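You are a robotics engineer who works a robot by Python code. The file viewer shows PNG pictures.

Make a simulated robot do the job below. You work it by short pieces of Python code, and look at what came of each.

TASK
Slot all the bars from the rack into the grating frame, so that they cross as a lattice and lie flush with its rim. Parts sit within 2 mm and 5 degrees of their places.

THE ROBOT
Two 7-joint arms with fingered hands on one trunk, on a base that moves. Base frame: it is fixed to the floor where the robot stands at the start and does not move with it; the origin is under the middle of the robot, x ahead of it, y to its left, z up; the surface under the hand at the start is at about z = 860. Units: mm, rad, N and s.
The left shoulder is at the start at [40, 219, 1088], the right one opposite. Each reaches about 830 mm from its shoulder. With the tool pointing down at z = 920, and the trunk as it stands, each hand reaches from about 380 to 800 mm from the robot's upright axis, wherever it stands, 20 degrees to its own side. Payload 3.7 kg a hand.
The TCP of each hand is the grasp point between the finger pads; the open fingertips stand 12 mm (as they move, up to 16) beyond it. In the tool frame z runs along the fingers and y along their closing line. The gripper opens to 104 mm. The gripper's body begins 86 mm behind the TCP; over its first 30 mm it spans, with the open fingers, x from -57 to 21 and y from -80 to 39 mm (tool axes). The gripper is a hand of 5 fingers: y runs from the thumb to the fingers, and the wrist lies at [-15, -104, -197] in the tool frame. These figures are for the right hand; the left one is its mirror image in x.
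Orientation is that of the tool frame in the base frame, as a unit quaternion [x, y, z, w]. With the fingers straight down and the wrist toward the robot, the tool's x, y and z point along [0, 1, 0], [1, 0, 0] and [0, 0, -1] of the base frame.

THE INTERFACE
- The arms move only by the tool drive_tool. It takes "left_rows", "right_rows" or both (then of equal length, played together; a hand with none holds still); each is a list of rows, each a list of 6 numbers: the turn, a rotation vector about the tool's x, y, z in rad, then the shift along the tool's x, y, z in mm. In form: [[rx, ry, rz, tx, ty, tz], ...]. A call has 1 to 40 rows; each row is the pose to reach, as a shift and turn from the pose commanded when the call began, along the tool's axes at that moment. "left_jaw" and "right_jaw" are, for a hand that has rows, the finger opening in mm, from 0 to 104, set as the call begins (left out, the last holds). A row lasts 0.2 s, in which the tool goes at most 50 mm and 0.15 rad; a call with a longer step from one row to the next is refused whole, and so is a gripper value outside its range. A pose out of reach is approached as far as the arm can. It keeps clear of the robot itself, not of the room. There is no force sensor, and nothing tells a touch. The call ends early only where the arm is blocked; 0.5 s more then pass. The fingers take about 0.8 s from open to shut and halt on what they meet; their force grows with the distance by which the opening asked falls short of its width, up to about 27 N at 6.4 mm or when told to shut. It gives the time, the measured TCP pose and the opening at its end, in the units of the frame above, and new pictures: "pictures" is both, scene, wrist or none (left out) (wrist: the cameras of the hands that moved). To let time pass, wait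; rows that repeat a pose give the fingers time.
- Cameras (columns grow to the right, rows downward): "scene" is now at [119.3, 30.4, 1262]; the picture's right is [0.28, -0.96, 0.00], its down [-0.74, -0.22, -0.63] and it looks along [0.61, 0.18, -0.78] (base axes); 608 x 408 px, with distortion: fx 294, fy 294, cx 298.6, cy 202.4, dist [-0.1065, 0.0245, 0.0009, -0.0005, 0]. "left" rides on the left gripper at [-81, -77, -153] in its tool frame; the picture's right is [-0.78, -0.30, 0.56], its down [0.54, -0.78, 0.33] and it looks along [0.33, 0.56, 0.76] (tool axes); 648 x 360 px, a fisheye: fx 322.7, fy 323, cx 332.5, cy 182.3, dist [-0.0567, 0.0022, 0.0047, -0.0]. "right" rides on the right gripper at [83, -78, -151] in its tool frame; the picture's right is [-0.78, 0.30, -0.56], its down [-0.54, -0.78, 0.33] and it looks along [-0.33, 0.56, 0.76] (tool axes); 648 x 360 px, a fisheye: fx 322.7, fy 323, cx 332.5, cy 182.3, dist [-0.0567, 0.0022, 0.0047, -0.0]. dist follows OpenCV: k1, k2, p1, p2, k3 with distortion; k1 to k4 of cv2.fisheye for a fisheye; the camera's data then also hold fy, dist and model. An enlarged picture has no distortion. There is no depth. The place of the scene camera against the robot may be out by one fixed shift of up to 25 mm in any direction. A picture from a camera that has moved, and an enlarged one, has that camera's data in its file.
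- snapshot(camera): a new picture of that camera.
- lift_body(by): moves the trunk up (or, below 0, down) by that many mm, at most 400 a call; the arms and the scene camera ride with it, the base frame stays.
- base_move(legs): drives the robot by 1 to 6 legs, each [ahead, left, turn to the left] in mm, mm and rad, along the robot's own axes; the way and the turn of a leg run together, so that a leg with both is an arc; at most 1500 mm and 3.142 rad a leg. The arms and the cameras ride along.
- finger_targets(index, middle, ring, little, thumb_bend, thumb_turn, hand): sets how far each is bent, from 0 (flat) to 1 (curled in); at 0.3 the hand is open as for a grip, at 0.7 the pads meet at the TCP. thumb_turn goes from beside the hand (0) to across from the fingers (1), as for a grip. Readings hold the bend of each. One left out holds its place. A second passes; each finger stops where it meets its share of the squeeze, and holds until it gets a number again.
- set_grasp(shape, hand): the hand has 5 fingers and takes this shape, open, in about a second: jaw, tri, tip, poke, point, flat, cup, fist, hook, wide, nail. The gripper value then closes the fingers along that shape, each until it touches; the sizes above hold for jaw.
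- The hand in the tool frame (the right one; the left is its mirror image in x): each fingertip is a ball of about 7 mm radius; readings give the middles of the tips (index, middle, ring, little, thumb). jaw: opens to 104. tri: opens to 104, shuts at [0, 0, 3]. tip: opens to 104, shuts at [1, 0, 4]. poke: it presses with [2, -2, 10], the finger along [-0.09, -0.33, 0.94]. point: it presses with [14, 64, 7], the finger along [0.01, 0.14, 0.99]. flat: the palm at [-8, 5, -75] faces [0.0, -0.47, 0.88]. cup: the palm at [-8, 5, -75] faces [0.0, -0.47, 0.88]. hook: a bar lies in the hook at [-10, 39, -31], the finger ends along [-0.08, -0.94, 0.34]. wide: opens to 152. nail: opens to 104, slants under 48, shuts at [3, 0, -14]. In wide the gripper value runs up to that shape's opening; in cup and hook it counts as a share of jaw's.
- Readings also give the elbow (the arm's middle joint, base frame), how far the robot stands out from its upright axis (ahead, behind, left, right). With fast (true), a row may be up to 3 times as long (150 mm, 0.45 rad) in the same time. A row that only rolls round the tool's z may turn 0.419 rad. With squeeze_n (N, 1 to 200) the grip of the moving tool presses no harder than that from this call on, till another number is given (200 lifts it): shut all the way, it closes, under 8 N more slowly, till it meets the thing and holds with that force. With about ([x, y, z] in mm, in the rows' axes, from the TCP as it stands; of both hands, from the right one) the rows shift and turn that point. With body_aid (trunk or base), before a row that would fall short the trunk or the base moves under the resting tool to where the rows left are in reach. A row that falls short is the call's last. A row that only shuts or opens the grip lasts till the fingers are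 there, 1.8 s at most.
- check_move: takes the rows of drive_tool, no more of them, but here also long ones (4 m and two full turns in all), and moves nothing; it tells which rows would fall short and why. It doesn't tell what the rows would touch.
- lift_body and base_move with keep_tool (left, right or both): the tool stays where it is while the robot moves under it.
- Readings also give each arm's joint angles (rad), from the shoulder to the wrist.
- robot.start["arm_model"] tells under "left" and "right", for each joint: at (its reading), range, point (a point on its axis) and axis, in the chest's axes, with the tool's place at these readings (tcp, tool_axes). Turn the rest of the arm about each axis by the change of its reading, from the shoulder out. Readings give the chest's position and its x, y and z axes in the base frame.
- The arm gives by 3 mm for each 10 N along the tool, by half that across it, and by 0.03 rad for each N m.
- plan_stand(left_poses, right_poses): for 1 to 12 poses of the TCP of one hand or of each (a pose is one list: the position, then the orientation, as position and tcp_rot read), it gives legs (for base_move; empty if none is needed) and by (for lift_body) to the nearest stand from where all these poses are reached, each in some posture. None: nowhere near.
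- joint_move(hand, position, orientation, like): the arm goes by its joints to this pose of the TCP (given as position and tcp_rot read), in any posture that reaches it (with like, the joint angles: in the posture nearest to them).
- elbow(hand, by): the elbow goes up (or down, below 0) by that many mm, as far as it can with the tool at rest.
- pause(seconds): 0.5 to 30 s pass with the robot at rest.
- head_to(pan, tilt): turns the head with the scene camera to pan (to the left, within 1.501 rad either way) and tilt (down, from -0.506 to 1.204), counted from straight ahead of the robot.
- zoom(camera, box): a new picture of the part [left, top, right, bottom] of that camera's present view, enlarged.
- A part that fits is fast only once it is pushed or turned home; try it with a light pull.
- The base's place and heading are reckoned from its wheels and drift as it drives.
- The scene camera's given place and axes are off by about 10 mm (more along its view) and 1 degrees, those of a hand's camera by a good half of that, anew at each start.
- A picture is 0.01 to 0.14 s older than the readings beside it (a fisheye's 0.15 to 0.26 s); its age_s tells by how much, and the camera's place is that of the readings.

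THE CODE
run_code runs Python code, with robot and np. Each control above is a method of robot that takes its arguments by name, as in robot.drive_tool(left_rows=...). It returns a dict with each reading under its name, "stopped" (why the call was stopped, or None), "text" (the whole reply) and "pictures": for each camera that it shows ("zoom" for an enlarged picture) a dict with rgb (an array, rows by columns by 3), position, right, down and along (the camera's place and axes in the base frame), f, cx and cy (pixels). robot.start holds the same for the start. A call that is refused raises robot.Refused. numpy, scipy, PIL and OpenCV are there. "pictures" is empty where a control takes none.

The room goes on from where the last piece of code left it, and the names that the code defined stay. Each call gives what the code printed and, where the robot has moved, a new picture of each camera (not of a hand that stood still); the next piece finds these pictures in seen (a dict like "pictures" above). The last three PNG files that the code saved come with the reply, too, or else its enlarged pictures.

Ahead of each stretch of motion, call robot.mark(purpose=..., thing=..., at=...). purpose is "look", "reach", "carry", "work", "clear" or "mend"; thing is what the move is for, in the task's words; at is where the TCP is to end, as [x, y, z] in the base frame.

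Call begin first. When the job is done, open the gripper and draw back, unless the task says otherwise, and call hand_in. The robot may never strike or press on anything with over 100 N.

Request:
begin()

```text
The code runs in /workdir/runs/start0.
t: 0.0
left_position: [394.4, 299.3, 1139.0]
left_tcp_rot: [0.707, 0.707, -0.001, 0.001]
left_finger_gap: 103.6
left_shape: jaw
left_bend: [0.3, 0.3, 0.3, 0.3, 0.3, 0.97]
left_fingertips: [[-6.6, 58.1, 2.8], [11.6, 59.2, 4.4], [28.6, 59.7, 0.9], [42.6, 57.8, -18.5], [0.3, -58.6, 2.0]]
left_joint angles: [-0.047, 2.119, 0.635, 1.997, 1.902, -1.29, 0.723]
left_elbow: [63.5, 484.6, 1262.5]
right_position: [578.8, -59.2, 1116.2]
right_tcp_rot: [0.707, 0.707, -0.001, -0.001]
right_finger_gap: 103.7
right_shape: jaw
right_bend: [0.3, 0.3, 0.3, 0.3, 0.3, 0.97]
right_fingertips: [[5.6, 57.8, 2.2], [-10.9, 59.0, 3.9], [-28.2, 59.2, -0.5], [-43.2, 56.9, -19.0], [-0.5, -58.7, 2.5]]
right_joint angles: [1.78, 0.278, -1.108, 1.304, -2.072, 1.754, -2.262]
right_elbow: [339.8, -288.4, 1160.8]
trunk travel left (down, up): [-325.0, 146.0]
robot x, y, heading: [-1.7, 1.6, -0.003]
stands out: [655.0, 387.0, 564.0, 365.0]
chest position: [1.6, 2.4, 1087.3]
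chest axes: [[1.0, 0.0, -0.0015], [0.0, 1.0, -0.0013], [0.0015, 0.0013, 1.0]]
head pan, tilt: [0.288, 0.887]
at 0 s; pictures: scene, right, left
```

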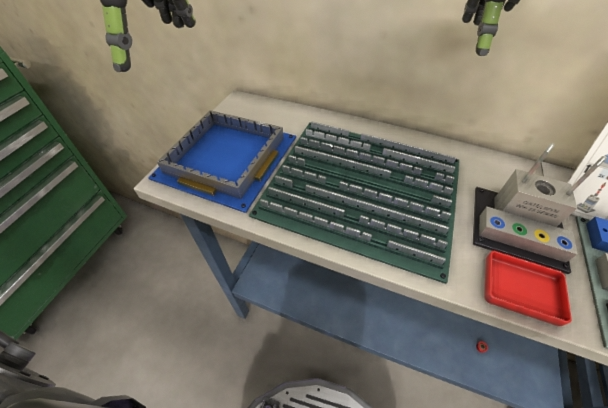

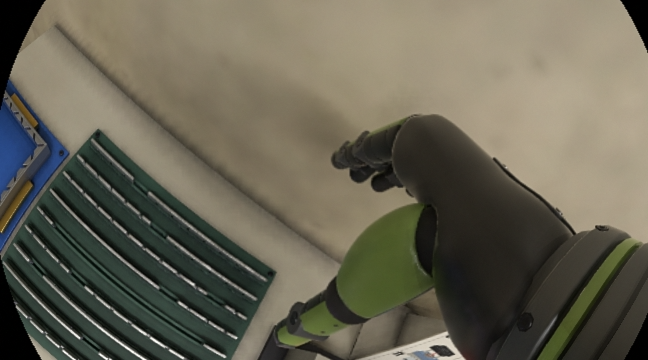

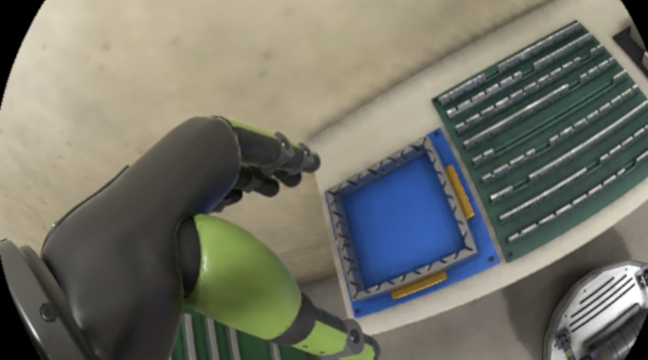

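```python
from PIL import Image
import cv2, json
print(robot.start.keys())
for k,v in robot.start['pictures'].items(): print(k,{a:b for a,b in v.items() if a!='rgb'})
z1=robot.zoom(camera='scene',box=[140,95,310,215]); Image.fromarray(z1['pictures']['zoom']['rgb']).save('z1.png')
z2=robot.zoom(camera='scene',box=[245,110,470,290]); Image.fromarray(z2['pictures']['zoom']['rgb']).save('z2.png')
z3=robot.zoom(camera='left',box=[310,115,510,325]); Image.fromarray(z3['pictures']['zoom']['rgb']).save('z3.png')
print(z1['text'])
print({a:b for a,b in z1['pictures']['zoom'].items() if a!='rgb'}, z1['pictures']['zoom']['rgb'].shape)
print(robot.start['arm_model'])
```

```text
dict_keys(['stopped', 'text', 't', 'left_position', 'left_tcp_rot', 'left_finger_gap', 'left_shape', 'left_bend', 'left_fingertips', 'left_joint angles', 'left_elbow', 'right_position', 'right_tcp_rot', 'right_finger_gap', 'right_shape', 'right_bend', 'right_fingertips', 'right_joint angles', 'right_elbow', 'trunk travel left (down, up)', 'robot x, y, heading', 'stands out', 'chest position', 'chest axes', 'head pan, tilt', 'pictures', 'arm_model'])
scene {'position': array([ 119.3,   30.4, 1262. ]), 'right': array([ 2.833e-01, -9.590e-01,  8.000e-04]), 'down': array([-0.744 , -0.2203, -0.6308]), 'along': array([ 0.6052,  0.1781, -0.7759]), 'f': 294.0, 'cx': 298.6, 'cy': 202.4, 'fy': 294.0, 'dist': array([-0.1065,  0.0245,  0.0009, -0.0005,  0.    ]), 'model': 'radial', 'age_s': 0.045}
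right {'position': array([ 502.4,   23.5, 1267.6]), 'right': array([ 0.2972, -0.7753,  0.5572]), 'down': array([-0.7777, -0.5352, -0.3297]), 'along': array([ 0.5539, -0.3353, -0.7621]), 'f': 322.7, 'cx': 332.5, 'cy': 182.3, 'fy': 323.0, 'dist': array([-0.0567,  0.0022,  0.0047, -0.    ]), 'model': 'fisheye', 'age_s': 0.235}
left {'position': array([ 319.1,  216.3, 1292.2]), 'right': array([-0.2958, -0.7767, -0.5561]), 'down': array([-0.7777,  0.5339, -0.332 ]), 'along': array([ 0.5548,  0.3342, -0.7619]), 'f': 322.7, 'cx': 332.5, 'cy': 182.3, 'fy': 323.0, 'dist': array([-0.0567,  0.0022,  0.0047, -0.    ]), 'model': 'fisheye', 'age_s': 0.18}
3.26 times; it has an f, cx and cy of its own
{'position': array([ 119.3,   30.4, 1262. ]), 'right': array([ 2.833e-01, -9.590e-01,  8.000e-04]), 'down': array([-0.744 , -0.2203, -0.6308]), 'along': array([ 0.6052,  0.1781, -0.7759]), 'f': 959.8, 'cx': 555.7, 'cy': 367.3, 'age_s': 0.045} (410, 608, 3)
{'left': {'at': [-0.04625, 2.11831, 0.63582, 1.99666, 1.90293, -1.28945, 0.72222], 'range': [[-1.15192, 2.96706], [-0.40143, 2.56563], [-2.56563, 2.56563], [0.03491, 2.51327], [-2.86234, 2.86234], [-2.00713, 2.00713], [-3.00197, 3.00197]], 'point': [[38.4, 149.2, 0.8], [38.4, 217.8, 0.9], [40.6, 299.0, 50.5], [62.3, 482.2, 175.6], [139.2, 435.7, 208.9], [287.1, 309.4, 251.3], [320.3, 309.5, 207.5]], 'axis': [[0.0, -1.0, -0.0013], [0.999, 0.0001, -0.0448], [-0.0233, -0.8532, -0.5211], [0.5625, 0.4197, -0.7123], [-0.743, 0.6345, -0.213], [-0.5262, -0.7505, -0.3999], [-0.6035, -0.0016, 0.7973]], 'slides': [False, False, False, False, False, False, False], 'tcp': [392.0, 294.8, 54.3], 'tool_axes': [[-0.0011, 1.0, 0.0012], [1.0, 0.0011, 0.0022], [0.0022, 0.0012, -1.0]]}, 'right': {'at': [1.77971, 0.27698, -1.10828, 1.30289, -2.07083, 1.75388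, -2.26142], 'range': [[-1.15192, 2.96706], [-0.40143, 2.56563], [-2.56563, 2.56563], [0.03491, 2.51327], [-2.86234, 2.86234], [-2.00713, 2.00713], [-3.00197, 3.00197]], 'point': [[38.4, -152.0, 0.5], [38.4, -220.5, 0.4], [127.9, -246.6, 19.4], [339.7, -290.1, 73.7], [393.6, -229.0, 124.1], [471.2, -78.3, 228.5], [504.4, -78.2, 184.6]], 'axis': [[0.0, -1.0, -0.0013], [0.2088, 0.0012, -0.978], [0.9407, -0.2736, 0.2005], [-0.3062, -0.4303, 0.8492], [0.3899, 0.7571, 0.5242], [-0.6153, 0.6377, -0.4634], [0.6027, 0.0017, -0.798]], 'slides': [False, False, False, False, False, False, False], 'tcp': [575.9, -62.9, 31.4], 'tool_axes': [[-0.0003, 1.0, 0.0019], [1.0, 0.0003, 0.0011], [0.0011, 0.0019, -1.0]]}}
at 0 s; pictures: z1.png, z2.png, z3.png
```

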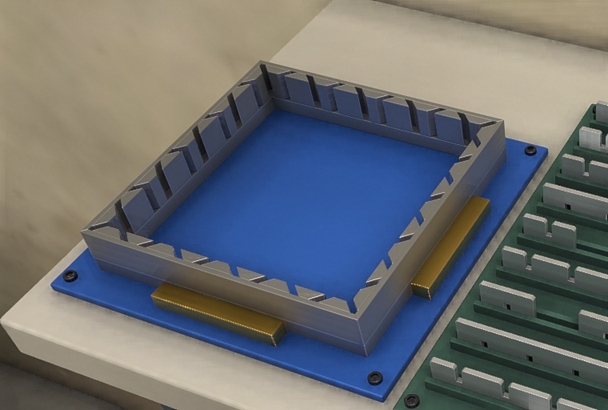

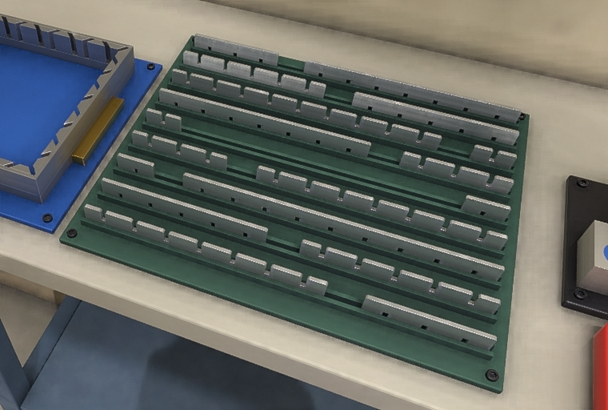

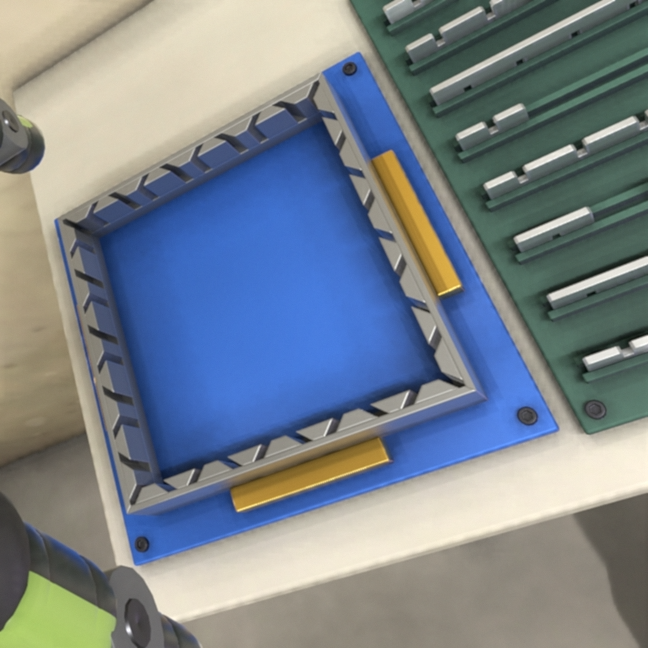

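```python
def Z(cam,box,name=None):
    r=robot.zoom(camera=cam,box=[int(b) for b in box]); p=r['pictures']['zoom']
    if name: Image.fromarray(p['rgb']).save(name)
    return p
P0=robot.start['pictures']
S={}
S['a']=Z('scene',[270,112,372,180],'z1.png')
S['b']=Z('scene',[362,135,464,203],'z2.png')
S['c']=Z('scene',[250,165,352,233],'z3.png')
print(S['a']['f'],S['a']['rgb'].shape)
```

```text
1725.2 (410, 608, 3)
at 0 s; pictures: z1.png, z2.png, z3.png
```

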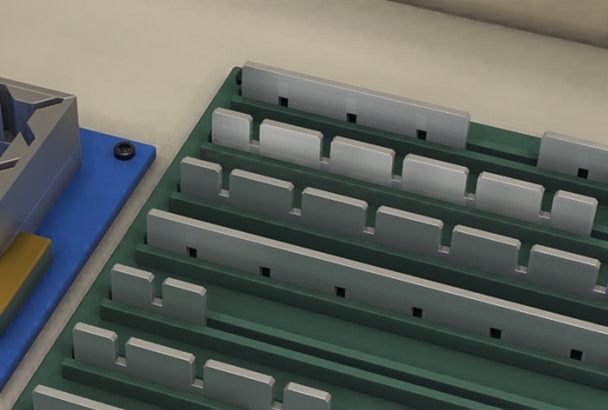

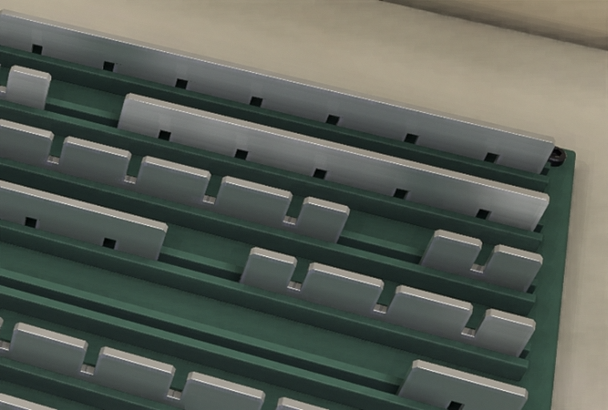

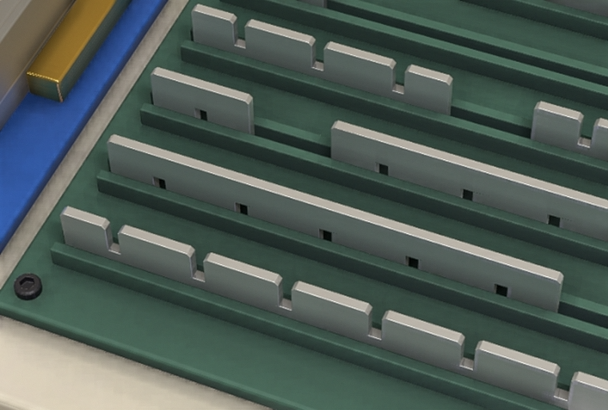

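```python
def proj(p,X):
    X=np.asarray(X,float); d=X-p['position']
    x=d@p['right']; y=d@p['down']; z=d@p['along']
    m=p.get('model')
    if m is None:
        return np.stack([p['cx']+p['f']*x/z,p['cy']+p['f']*y/z],-1)
    if m=='radial':
        k1,k2,p1,p2,k3=p['dist']; a=x/z;b=y/z;r2=a*a+b*b
        s=1+k1*r2+k2*r2**2+k3*r2**3
        return np.stack([p['cx']+p['f']*(a*s+2*p1*a*b+p2*(r2+2*a*a)),p['cy']+p['fy']*(b*s+p1*(r2+2*b*b)+2*p2*a*b)],-1)
    r=np.hypot(x,y)+1e-12; th=np.arctan2(r,z); k=p['dist']
    td=th*(1+k[0]*th**2+k[1]*th**4+k[2]*th**6+k[3]*th**8)
    return np.stack([p['cx']+p['f']*td*x/r,p['cy']+p['fy']*td*y/r],-1)
def ray(p,uv):
    u,v=uv; m=p.get('model')
    if m is None: d=np.array([(u-p['cx'])/p['f'],(v-p['cy'])/p['f'],1.])
    else:
        K=np.array([[p['f'],0,p['cx']],[0,p['fy'],p['cy']],[0,0,1]])
        pt=np.array([[[u,v]]],float)
        q=(cv2.undistortPoints(pt,K,np.array(p['dist'])) if m=='radial' else cv2.fisheye.undistortPoints(pt,K,np.array(p['dist'])))[0,0]
        d=np.array([q[0],q[1],1.])
    w=d[0]*p['right']+d[1]*p['down']+d[2]*p['along']
    return w/np.linalg.norm(w)
def onz(p,uv,z):
    d=ray(p,uv); return p['position']+d*(z-p['position'][2])/d[2]
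def tri(obs):
    A=np.zeros((3,3));b=np.zeros(3)
    for p,uv in obs:
        d=ray(p,uv);M=np.eye(3)-np.outer(d,d);A+=M;b+=M@p['position']
    X=np.linalg.solve(A,b)
    return X,[np.round(proj(p,X)-uv,1) for p,uv in obs]
def tiles(cam,box,w,h,ov=0.8):
    out=[]
    nx=int(np.ceil(max(0,(box[2]-box[0]-w))/(w*ov)))+1; ny=int(np.ceil(max(0,(box[3]-box[1]-h))/(h*ov)))+1
    for x in np.linspace(box[0],box[2]-w,nx):
        for y in np.linspace(box[1],box[3]-h,ny):
            out.append(Z(cam,[x,y,x+w,y+h]))
    return out
def ortho(ps,z,xr,yr,res=3):
    # picture: up = +x, left = +y
    xs=np.arange(xr[1],xr[0],-1/res); ys=np.arange(yr[1],yr[0],-1/res)
    X=np.stack(list(np.meshgrid(xs,ys,indexing='ij'))+[np.full((len(xs),len(ys)),z)],-1)
    out=np.zeros(X.shape,np.uint8); best=np.zeros(X.shape[:2])
    for p in ps:
        uv=proj(p,X).astype(np.float32); h,w=p['rgb'].shape[:2]
        sc=np.minimum(np.minimum(uv[...,0],w-1-uv[...,0]),np.minimum(uv[...,1],h-1-uv[...,1]))
        sc[((X-p['position'])@p['along'])<=0]=-1
        im=cv2.remap(p['rgb'],uv[...,0],uv[...,1],cv2.INTER_CUBIC)
        m=sc>best; out[m]=im[m]; best[m]=sc[m]
    return out
def grid(im,xr,yr,res,step=20):
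    im=im.copy()
    for x in np.arange(np.ceil(xr[0]/step)*step,xr[1],step):
        r=int((xr[1]-x)*res); cv2.line(im,(0,r),(12,r),(255,255,0),1); cv2.putText(im,str(int(x)),(14,r+4),0,0.4,(255,255,0),1)
    for y in np.arange(np.ceil(yr[0]/step)*step,yr[1],step):
        c=int((yr[1]-y)*res); cv2.line(im,(c,0),(c,12),(255,255,0),1); cv2.putText(im,str(int(y)),(c-12,26),0,0.4,(255,255,0),1)
    return im
def sv(im,n): Image.fromarray(im).save(n)
TS=tiles('scene',[140,100,470,290],100,67)
TL=tiles('left',[315,10,648,325],108,60)
print(len(TS),len(TL), TL[0]['rgb'].shape, TL[0]['f'])
xr=(300,660);yr=(-130,440)
sv(grid(ortho(TS,885,xr,yr,2.5),xr,yr,2.5),'z1.png')
sv(grid(ortho(TL,885,xr,yr,2.5),xr,yr,2.5),'z2.png')
```

```text
16 28 (648, 648, 3) 1661.4
at 0 s; pictures: z1.png, z2.png
```

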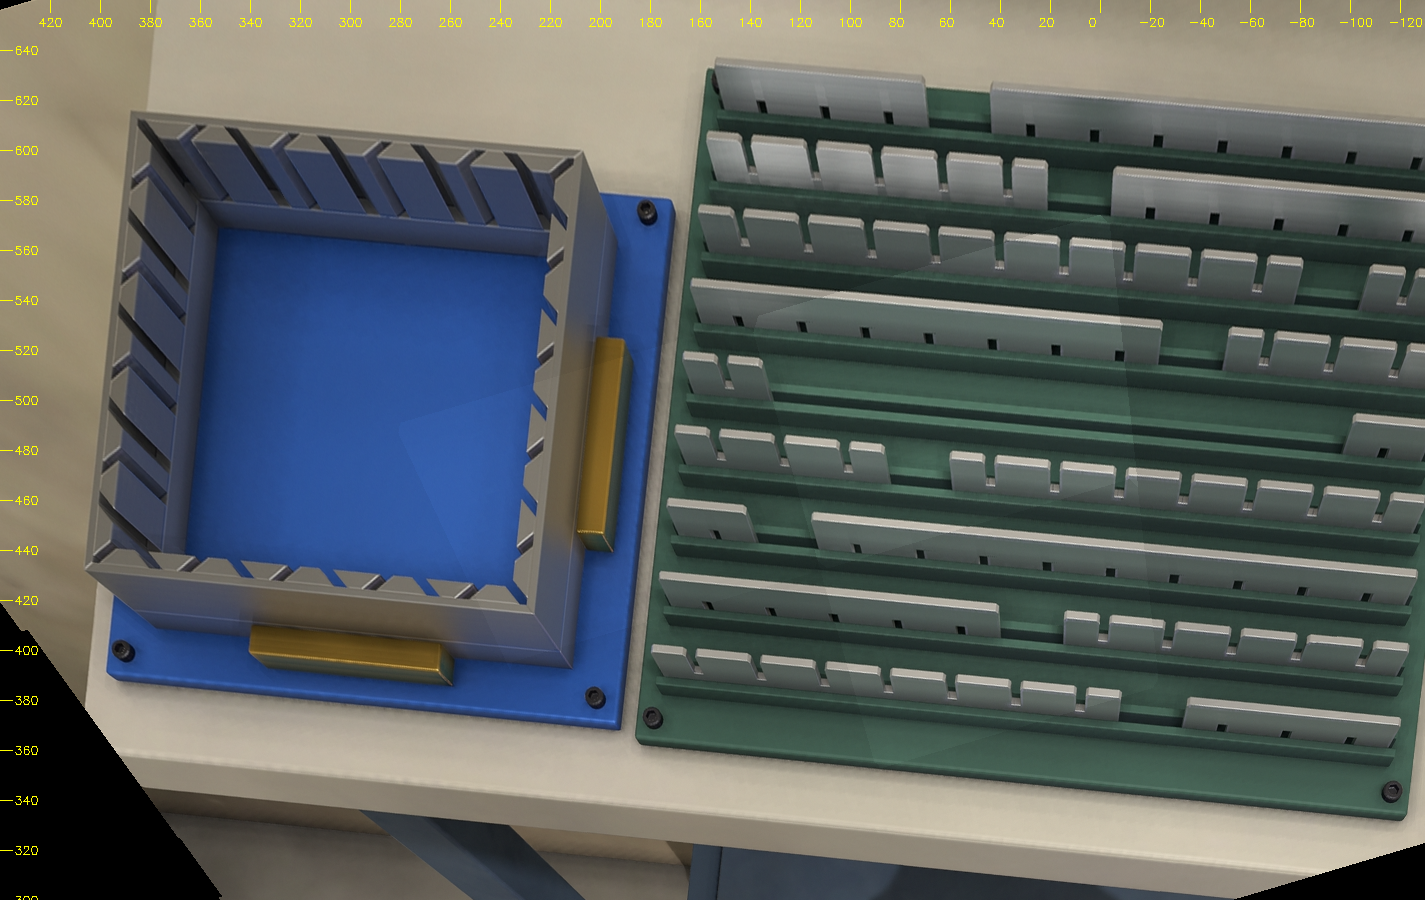

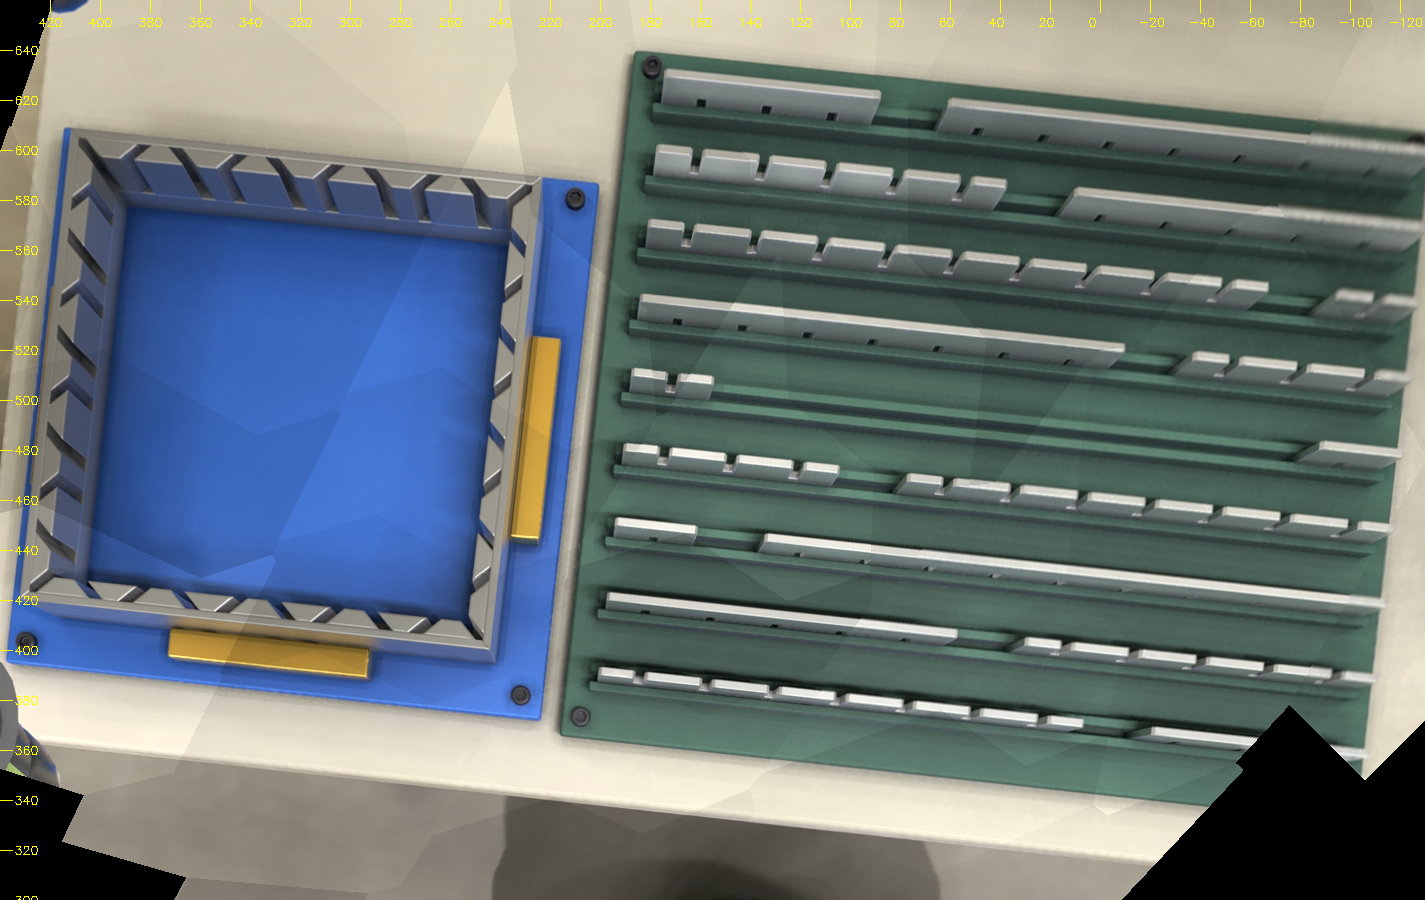

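```python
TR=tiles('right',[0,70,290,360],60,60)
xr=(330,660);yr=(-160,300)
sv(grid(ortho(TR,885,xr,yr,3),xr,yr,3),'z1.png')
xr=(390,620);yr=(210,440)
sv(grid(ortho(TL,895,xr,yr,6),xr,yr,6),'z2.png')
xr=(380,610);yr=(180,410)
sv(grid(ortho(TS,895,xr,yr,6),xr,yr,6),'z3.png')
```

```text
at 0 s; pictures: z1.png, z2.png, z3.png
```

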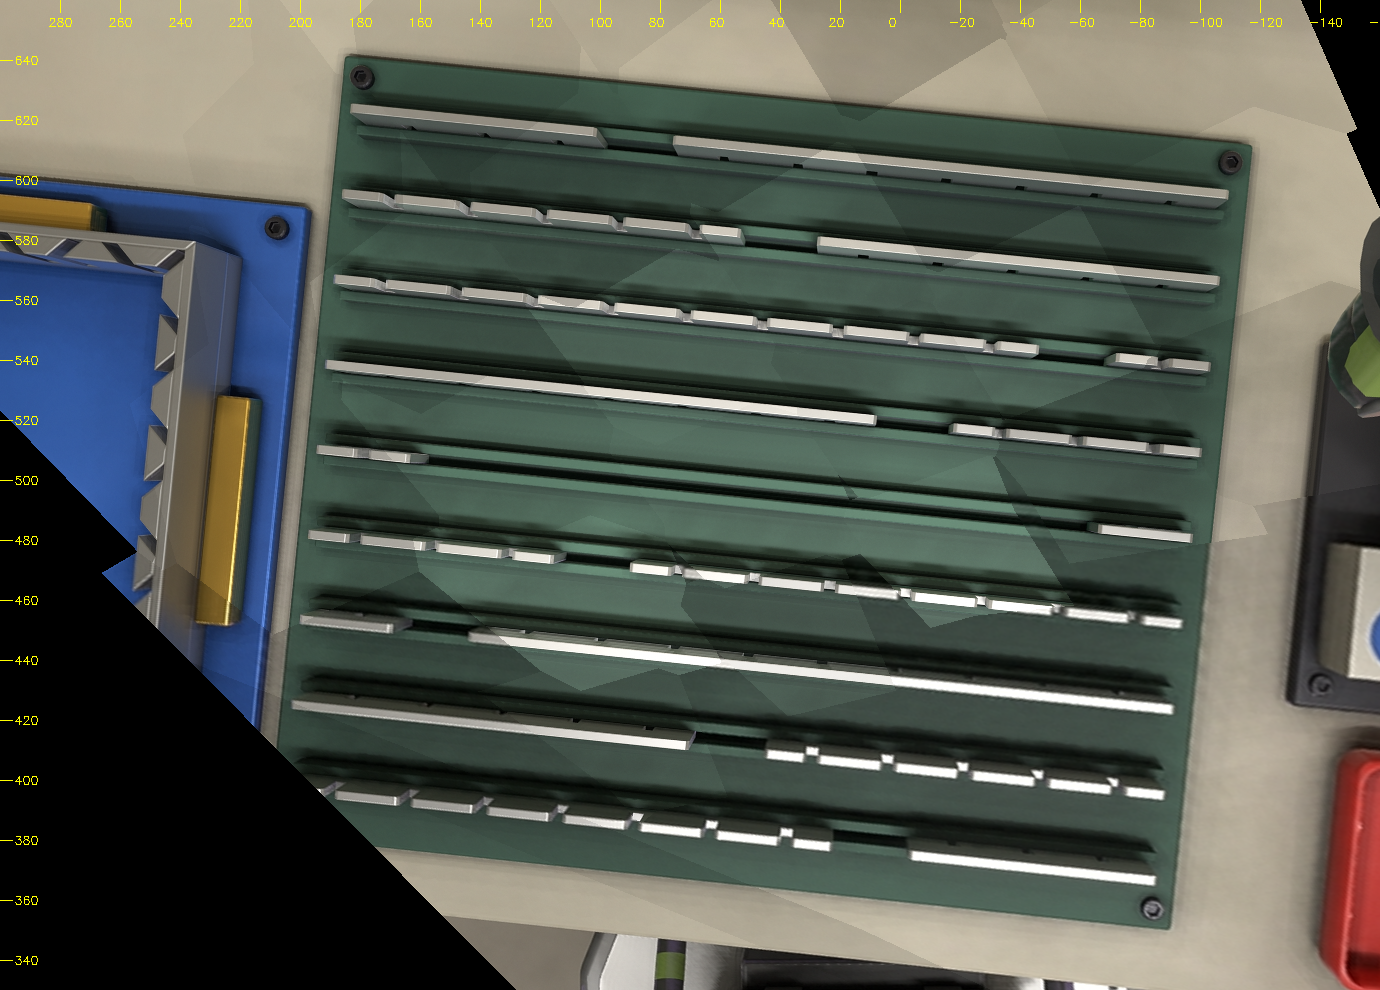

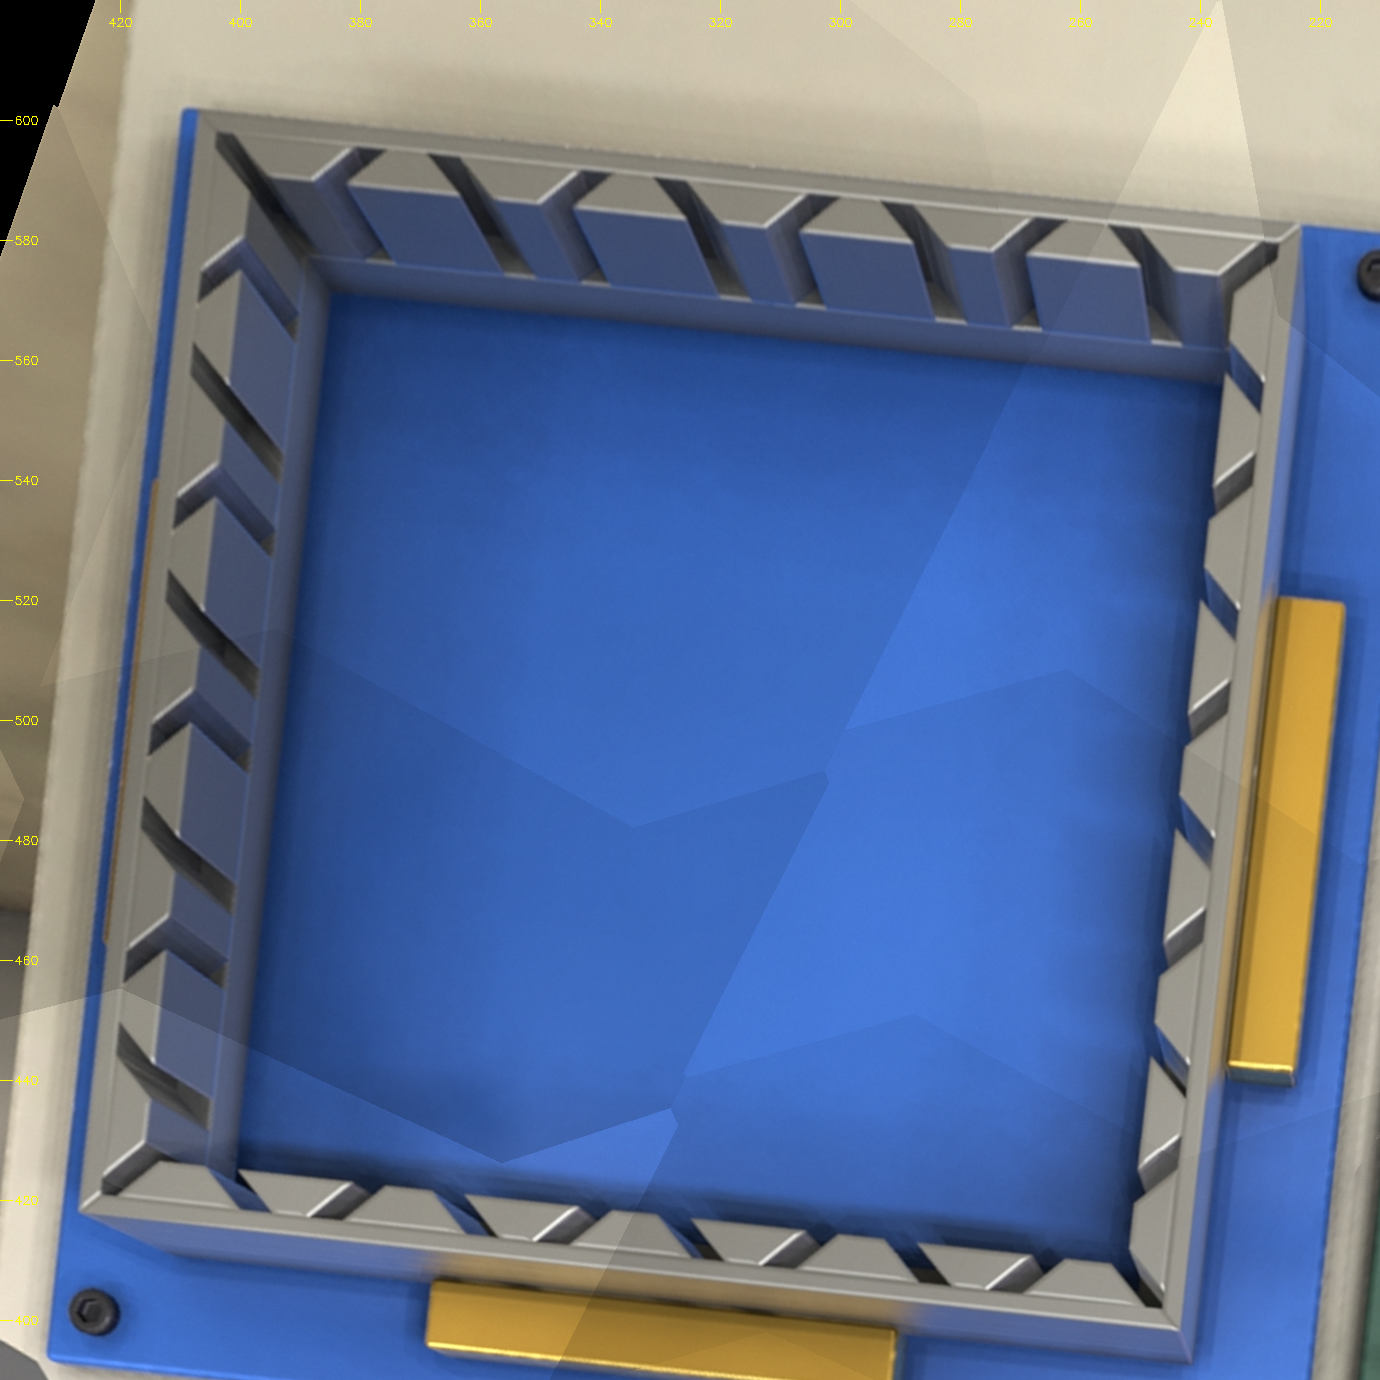

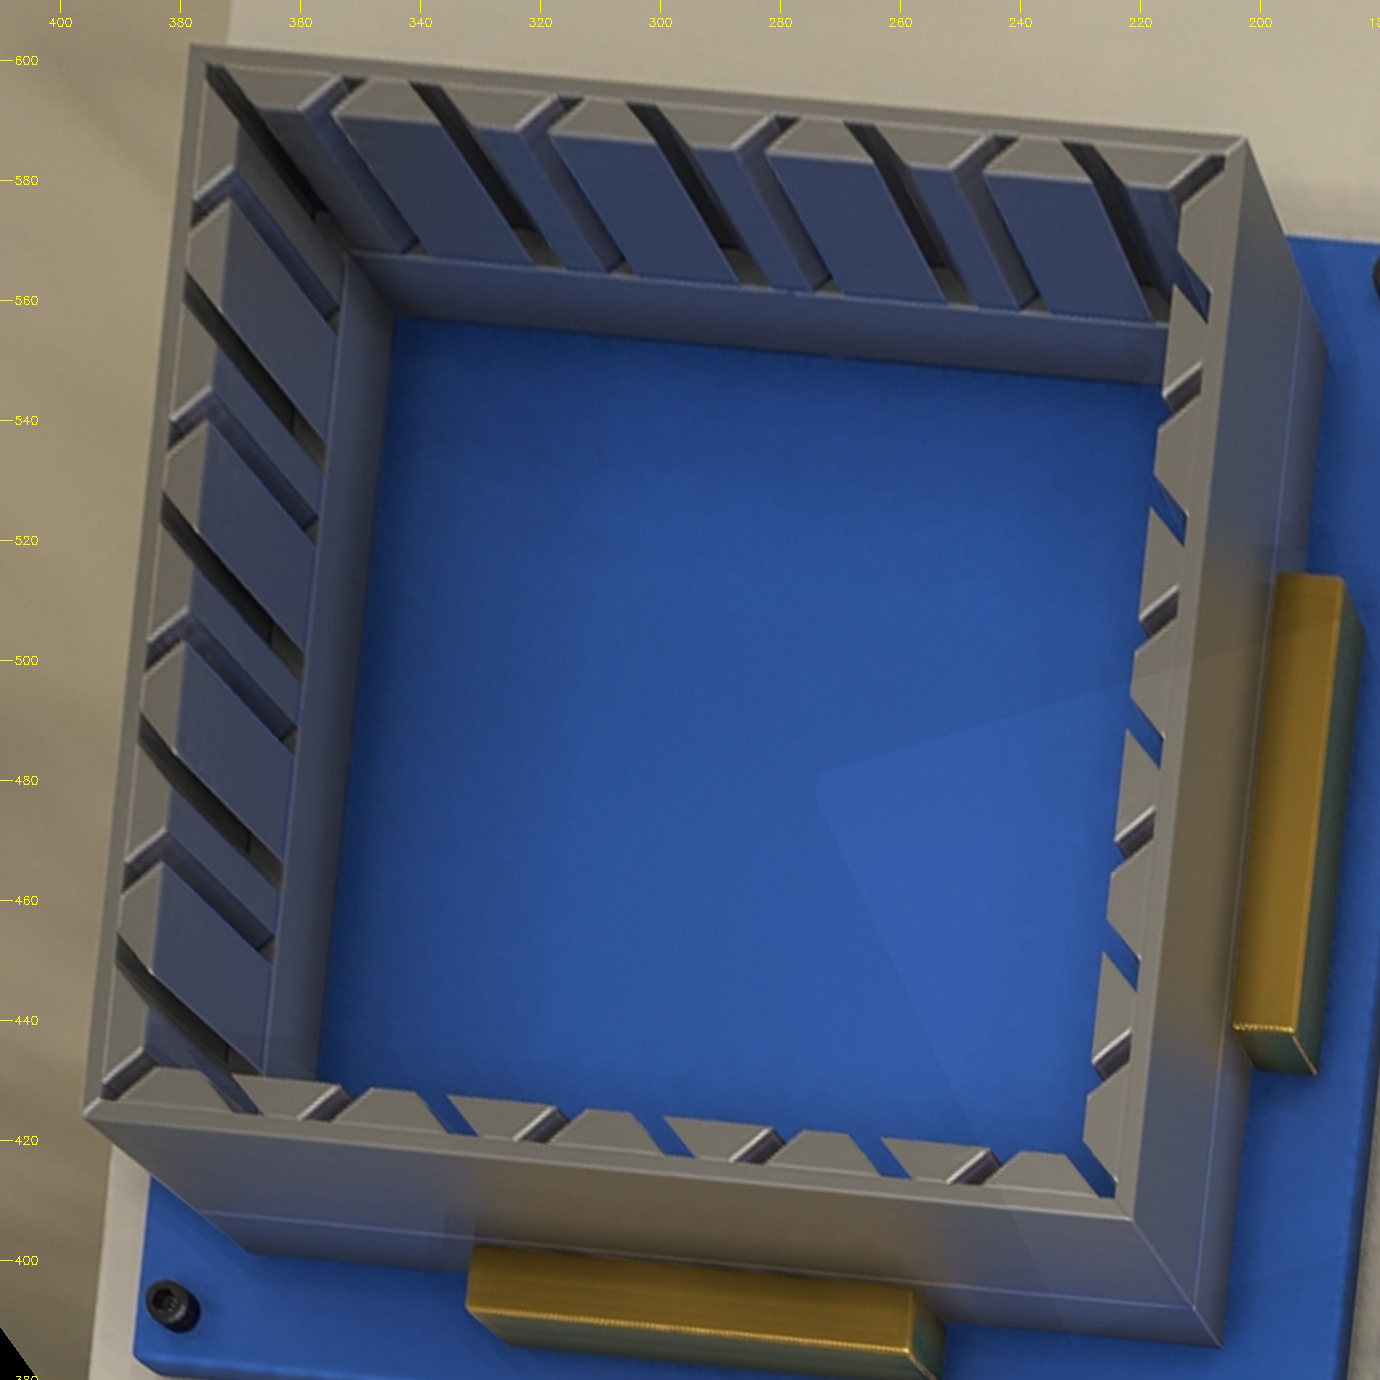

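```python
from scipy.spatial.transform import Rotation as Rot
def pose(r,h='left'):
    return np.array(r[h+'_position'],float),Rot.from_quat(r[h+'_tcp_rot']).as_matrix()
def tips(r,h='left'):
    p,R=pose(r,h); return np.array(r[h+'_fingertips'])@R.T+p
def marks(p,X,rad=7,col=(255,0,0),im=None):
    im=p['rgb'].copy() if im is None else im
    for x in X:
        uv=proj(p,x); d=(x-p['position'])@p['along']
        cv2.circle(im,(int(uv[0]*16),int(uv[1]*16)),int(16*rad*p['f']/d),col,1,cv2.LINE_AA,4)
    return im
r0=robot.start
tl=tips(r0); tr=tips(r0,'right')
print(proj(P0['left'],tl),proj(P0['right'],tr),proj(P0['scene'],tl),proj(P0['scene'],tr))
F={}
F['Lf']=Z('left',[230,115,338,223]); F['Lt']=Z('left',[320,290,390,360])
F['Rf']=Z('right',[315,110,423,218]); F['Rt']=Z('right',[260,290,330,360])
F['Sl']=Z('scene',[95,0,210,77]); F['Sr']=Z('scene',[440,0,545,70])
def cat(ims,ax=1):
    if ax==1:
        h=max(i.shape[0] for i in ims); return np.concatenate([np.pad(i,((0,h-i.shape[0]),(0,0),(0,0))) for i in ims],1)
    w=max(i.shape[1] for i in ims); return np.concatenate([np.pad(i,((0,0),(0,w-i.shape[1]),(0,0))) for i in ims],0)
sv(cat([marks(F['Lf'],tl),marks(F['Lt'],tl)]),'z1.png')
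sv(cat([marks(F['Rf'],tr),marks(F['Rt'],tr)]),'z2.png')
sv(cat([marks(F['Sl'],tl),marks(F['Sr'],tr)]),'z3.png')
for k in F: print(k,F[k]['f'],F[k]['rgb'].shape)
```

```text
[[314.72980301 165.80995021]
 [296.19324395 179.79183757]
 [275.78124982 190.32924899]
 [243.74378853 194.24368533]
 [363.76857511 338.12533652]] [[353.19656546 163.92287284]
 [369.86972239 176.67112126]
 [391.45992579 187.49078005]
 [423.70409258 192.92688679]
 [302.50088622 336.15380615]] [[172.68964531  21.46279764]
 [161.47600216  21.75246847]
 [149.82382542  18.14097213]
 [134.41388291   1.88526814]
 [102.92183448  62.0515542 ]] [[449.22128532  21.37721581]
 [459.86259483  24.01746261]
 [472.6870455   22.78013659]
 [488.59428975  11.59660804]
 [460.35420578  52.81579562]]
Lf 1829.0 (648, 648, 3)
Lt 2255.7 (648, 648, 3)
Rf 1847.7 (648, 648, 3)
Rt 2207.6 (648, 648, 3)
Sl 1285.8 (410, 608, 3)
Sr 1371.5 (410, 608, 3)
at 0 s; pictures: z1.png, z2.png, z3.png
```

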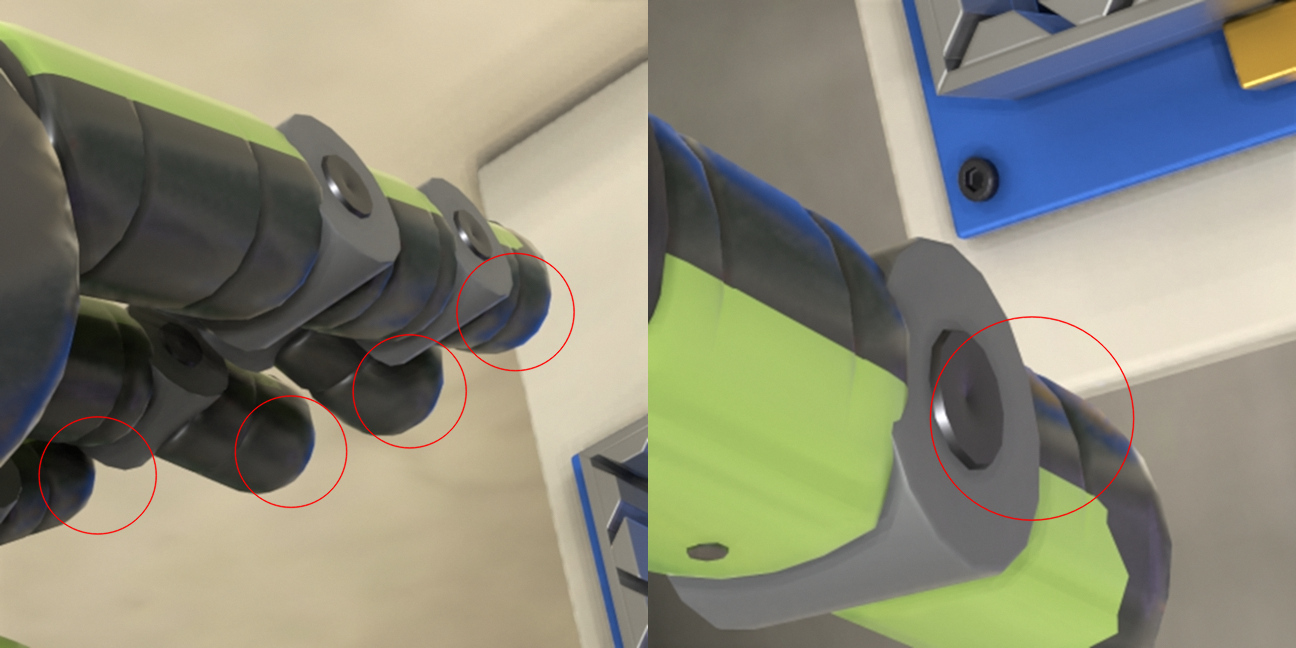

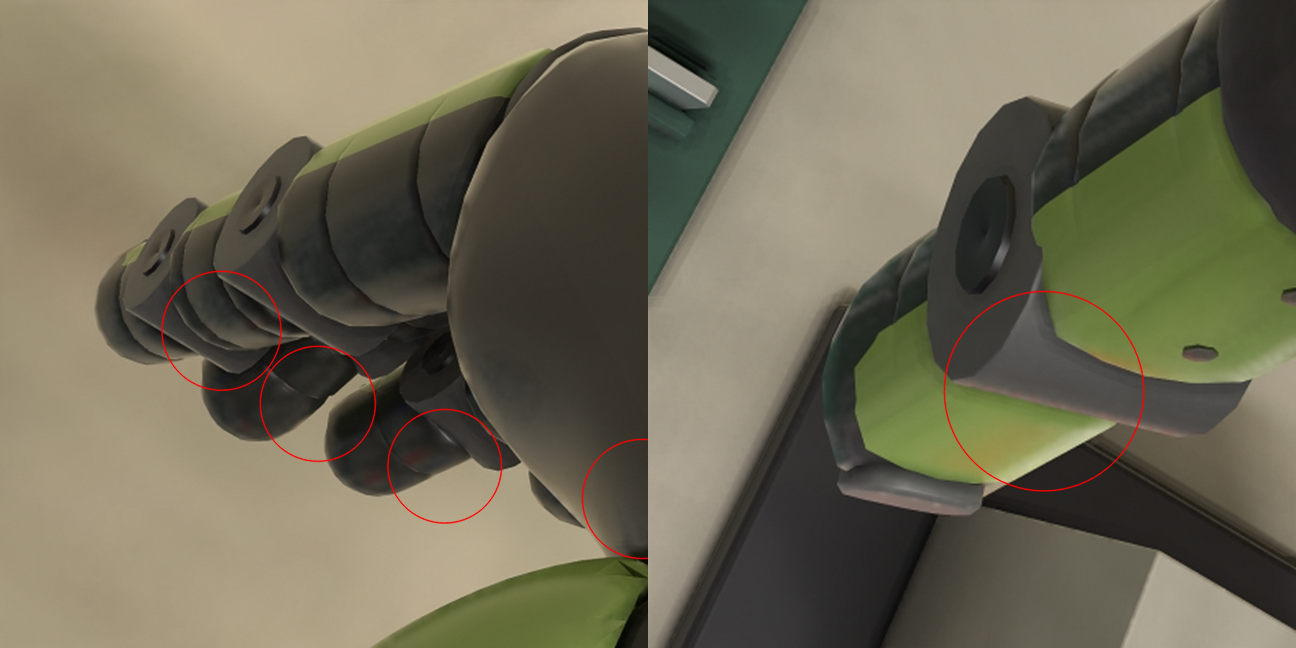

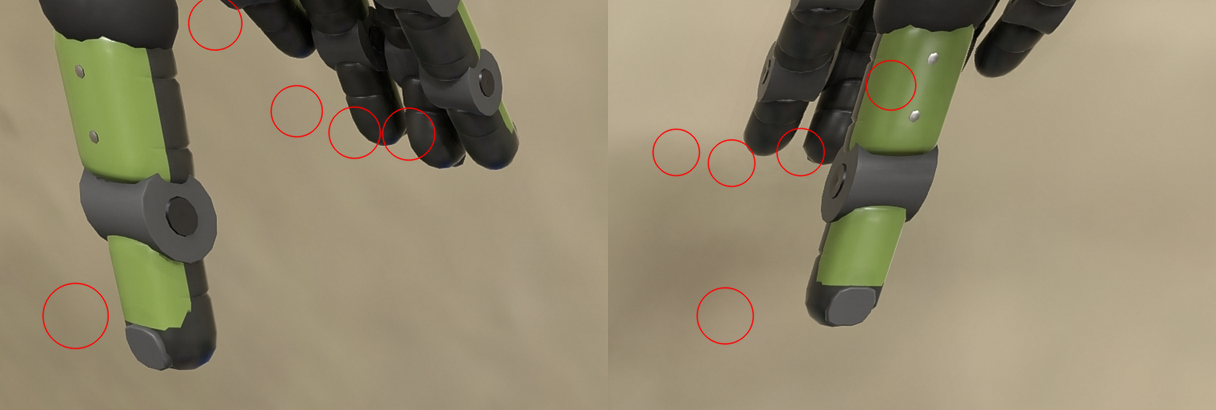

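```python
from scipy.optimize import least_squares
def o2X(uv,z,xr,yr,res): return np.array([xr[1]-uv[1]/res,yr[1]-uv[0]/res,z])
def camdir(p,w):  # world direction -> camera (unzoomed) coordinates
    B=np.stack([p['right'],p['down'],p['along']],1); v=np.linalg.solve(B,w); return v/np.linalg.norm(v)
def orthon(p):
    B=np.stack([p['right'],p['down'],p['along']],1); u,s,vt=np.linalg.svd(B); return u@vt
OB=[] # (cam name, nominal pos, nominal B, dir in cam, point name, sigma rad)
def addo(cam,p0,w,name,sig): OB.append((cam,p0['position'],orthon(p0),camdir(p0,w),name,sig))
def addortho(cam,par,d,sig=0.0012):
    for n,uv in d.items(): addo(cam,P0[cam],o2X(uv,*par)-P0[cam]['position'],n,sig)
pA=(885,(300,660),(-130,440),2.5); pC=(885,(330,660),(-160,300),3)
addortho('scene',pA,dict(bFR=(647,210),bNR=(595,696),bNL=(123,649),gNL=(653,716),gNR=(1392,790),t8L=(716,61),t6L=(700,208),t6R=(1302,259),t4L=(684,355),t2L=(813,515),t2R=(1416,572),t0L=(653,648),t0R=(1400,719)))
addortho('left',pA,dict(bFR=(575,198),bNR=(520,694),bNL=(26,641),gFL=(652,66),gNL=(580,716),t8L=(664,72),t6L=(648,223),t6R=(1268,285),t4L=(632,372),t2L=(765,538),t2R=(1383,603),t0L=(599,672)))
addortho('right',pC,dict(bFR=(276,228),gFL=(362,77),gFR=(1231,162),gNR=(1152,908),t8L=(352,108),t6L=(336,279),t6R=(1037,348),t4L=(318,450),t2L=(470,637),t2R=(1172,709),t0R=(1155,880),fFR=(195,241)))
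addortho('left',(895,(390,620),(210,440),6),dict(fFL=(197,110),fFR=(1302,224),fNL=(80,1210),fNR=(1180,1328)),0.0008)
addortho('scene',(895,(380,610),(180,410),6),dict(fFL=(191,44),fFR=(1245,138),fNL=(84,1113),fNR=(1132,1219)),0.0008)
KN={}
for i in range(5): KN['L%d'%i]=tl[i]; KN['R%d'%i]=tr[i]
for key,cam,d,sig in [('Lf','left',dict(L0=(492,294),L1=(387,380),L2=(259,438)),0.005),('Lt','left',dict(L4=(415,550)),0.012),('Rf','right',dict(R0=(155,305),R1=(259,384),R2=(382,440)),0.005),('Rt','right',dict(R4=(285,380)),0.012),
   ('Sl','scene',dict(L4=(180,335),L0=(491,142),L1=(436,141),L2=(378,119),L3=(290,32)),0.004),('Sr','scene',dict(R4=(230,296),R0=(161,131),R1=(221,139),R3=(391,53)),0.004)]:
    for n,uv in d.items(): addo(cam,P0[cam],ray(F[key],uv),n,sig)
names=sorted({o[4] for o in OB if o[4] not in KN}); cams=['scene','left','right']
def init(n):
    o=[o for o in OB if o[4]==n][0]; d=o[2]@o[3]; return o[1]+d*(880-o[1][2])/d[2]
def res(x):
    C={c:x[6*i:6*i+6] for i,c in enumerate(cams)}; X=dict(KN); X.update({n:x[18+3*i:21+3*i] for i,n in enumerate(names)})
    r=[]
    for cam,p,B,d,n,s in OB:
        c=C[cam]; B2=B@Rot.from_rotvec(c[3:]).as_matrix(); v=B2.T@(X[n]-p-B@c[:3]); v/=np.linalg.norm(v); r+=list((v-d)/s)
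    r+=list(C['scene']/[25,25,25,.017,.017,.017])
    for c in cams[1:]: r+=list(C[c]/[5,5,8,.01,.01,.01])
    for g in 'bgtf':
        zs=np.array([X[n][2] for n in names if n[0]==g]); r+=list((zs-zs.mean())/0.2)
    s=[np.linalg.norm(X[a]-X[b]) for a,b in [('fFL','fFR'),('fFR','fNR'),('fNR','fNL'),('fNL','fFL')]]; r+=list((s-np.mean(s))/0.2)
    r.append((np.linalg.norm(X['fFL']-X['fNR'])-np.linalg.norm(X['fFR']-X['fNL']))/0.2)
    return np.array(r)
sol=least_squares(res,np.concatenate([np.zeros(18)]+[init(n) for n in names]),loss='soft_l1',x_scale='jac')
x=sol.x; np.set_printoptions(precision=3,suppress=True,linewidth=160)
sd=np.sqrt(np.diag(np.linalg.inv(sol.jac.T@sol.jac)))
CAL={c:x[6*i:6*i+6].copy() for i,c in enumerate(cams)}; PT={n:x[18+3*i:21+3*i] for i,n in enumerate(names)}
for i,c in enumerate(cams): print(c,CAL[c],sd[6*i:6*i+6])
for i,n in enumerate(names): print(n,PT[n],sd[18+3*i:21+3*i])
rr=res(x)[:3*len(OB)].reshape(-1,3)
print([(o[0],o[4],round(float(np.linalg.norm(a)),1)) for o,a in zip(OB,rr) if np.linalg.norm(a)>1])
print(np.linalg.norm(PT['fFL']-PT['fFR']),np.linalg.norm(PT['t6L']-PT['t6R']),np.linalg.norm(PT['t8L']-PT['t0L'])/8)
```

```text
scene [-21.668  -2.556   4.359  -0.002  -0.014   0.014] [2.452 1.381 1.287 0.003 0.004 0.003]
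left [ 1.674  1.063 14.796 -0.001 -0.002  0.006] [1.047 1.104 1.571 0.004 0.003 0.003]
right [ 8.309  1.096 -2.731 -0.006 -0.004  0.009] [1.86  1.34  2.284 0.005 0.007 0.003]
bFR [589.502 215.469 868.217] [1.879 0.968 2.025]
bNL [411.535 438.388 868.216] [1.93  1.813 2.031]
bNR [389.209 238.255 868.206] [1.404 1.117 2.027]
fFL [599.05  405.813 896.407] [2.136 1.486 1.841]
fFR [579.285 228.555 896.421] [1.763 0.87  1.836]
fNL [421.888 425.57  896.432] [1.824 1.587 1.836]
fNR [402.064 248.383 896.408] [1.38  1.03  1.831]
gFL [642.695 184.394 867.907] [2.092 1.024 2.056]
gFR [ 609.4   -122.339  867.898] [1.886 1.485 2.061]
gNL [380.429 214.005 867.903] [1.367 1.102 2.053]
gNR [346.086 -92.403 867.885] [1.402 1.383 2.055]
t0L [395.089 206.719 886.05 ] [1.329 1.059 1.872]
t0R [362.802 -88.626 886.072] [1.369 1.305 1.875]
t2L [446.547 142.47  886.045] [1.321 0.871 1.873]
t2R [420.34  -94.855 886.048] [1.338 1.225 1.875]
t4L [510.572 193.583 886.052] [1.545 0.873 1.872]
t6L [568.286 187.007 886.029] [1.721 0.874 1.873]
t6R [542.683 -50.47  886.078] [1.492 0.982 1.875]
t8L [626.16  180.748 886.037] [1.934 0.935 1.874]
[('left', 'fFR', 1.2), ('scene', 'fNR', 1.1), ('right', 'R4', 1.3)]
178.35709636996185 238.85367542404924 29.06570272227233
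at 0 s; pictures: none, as the robot has not moved
```

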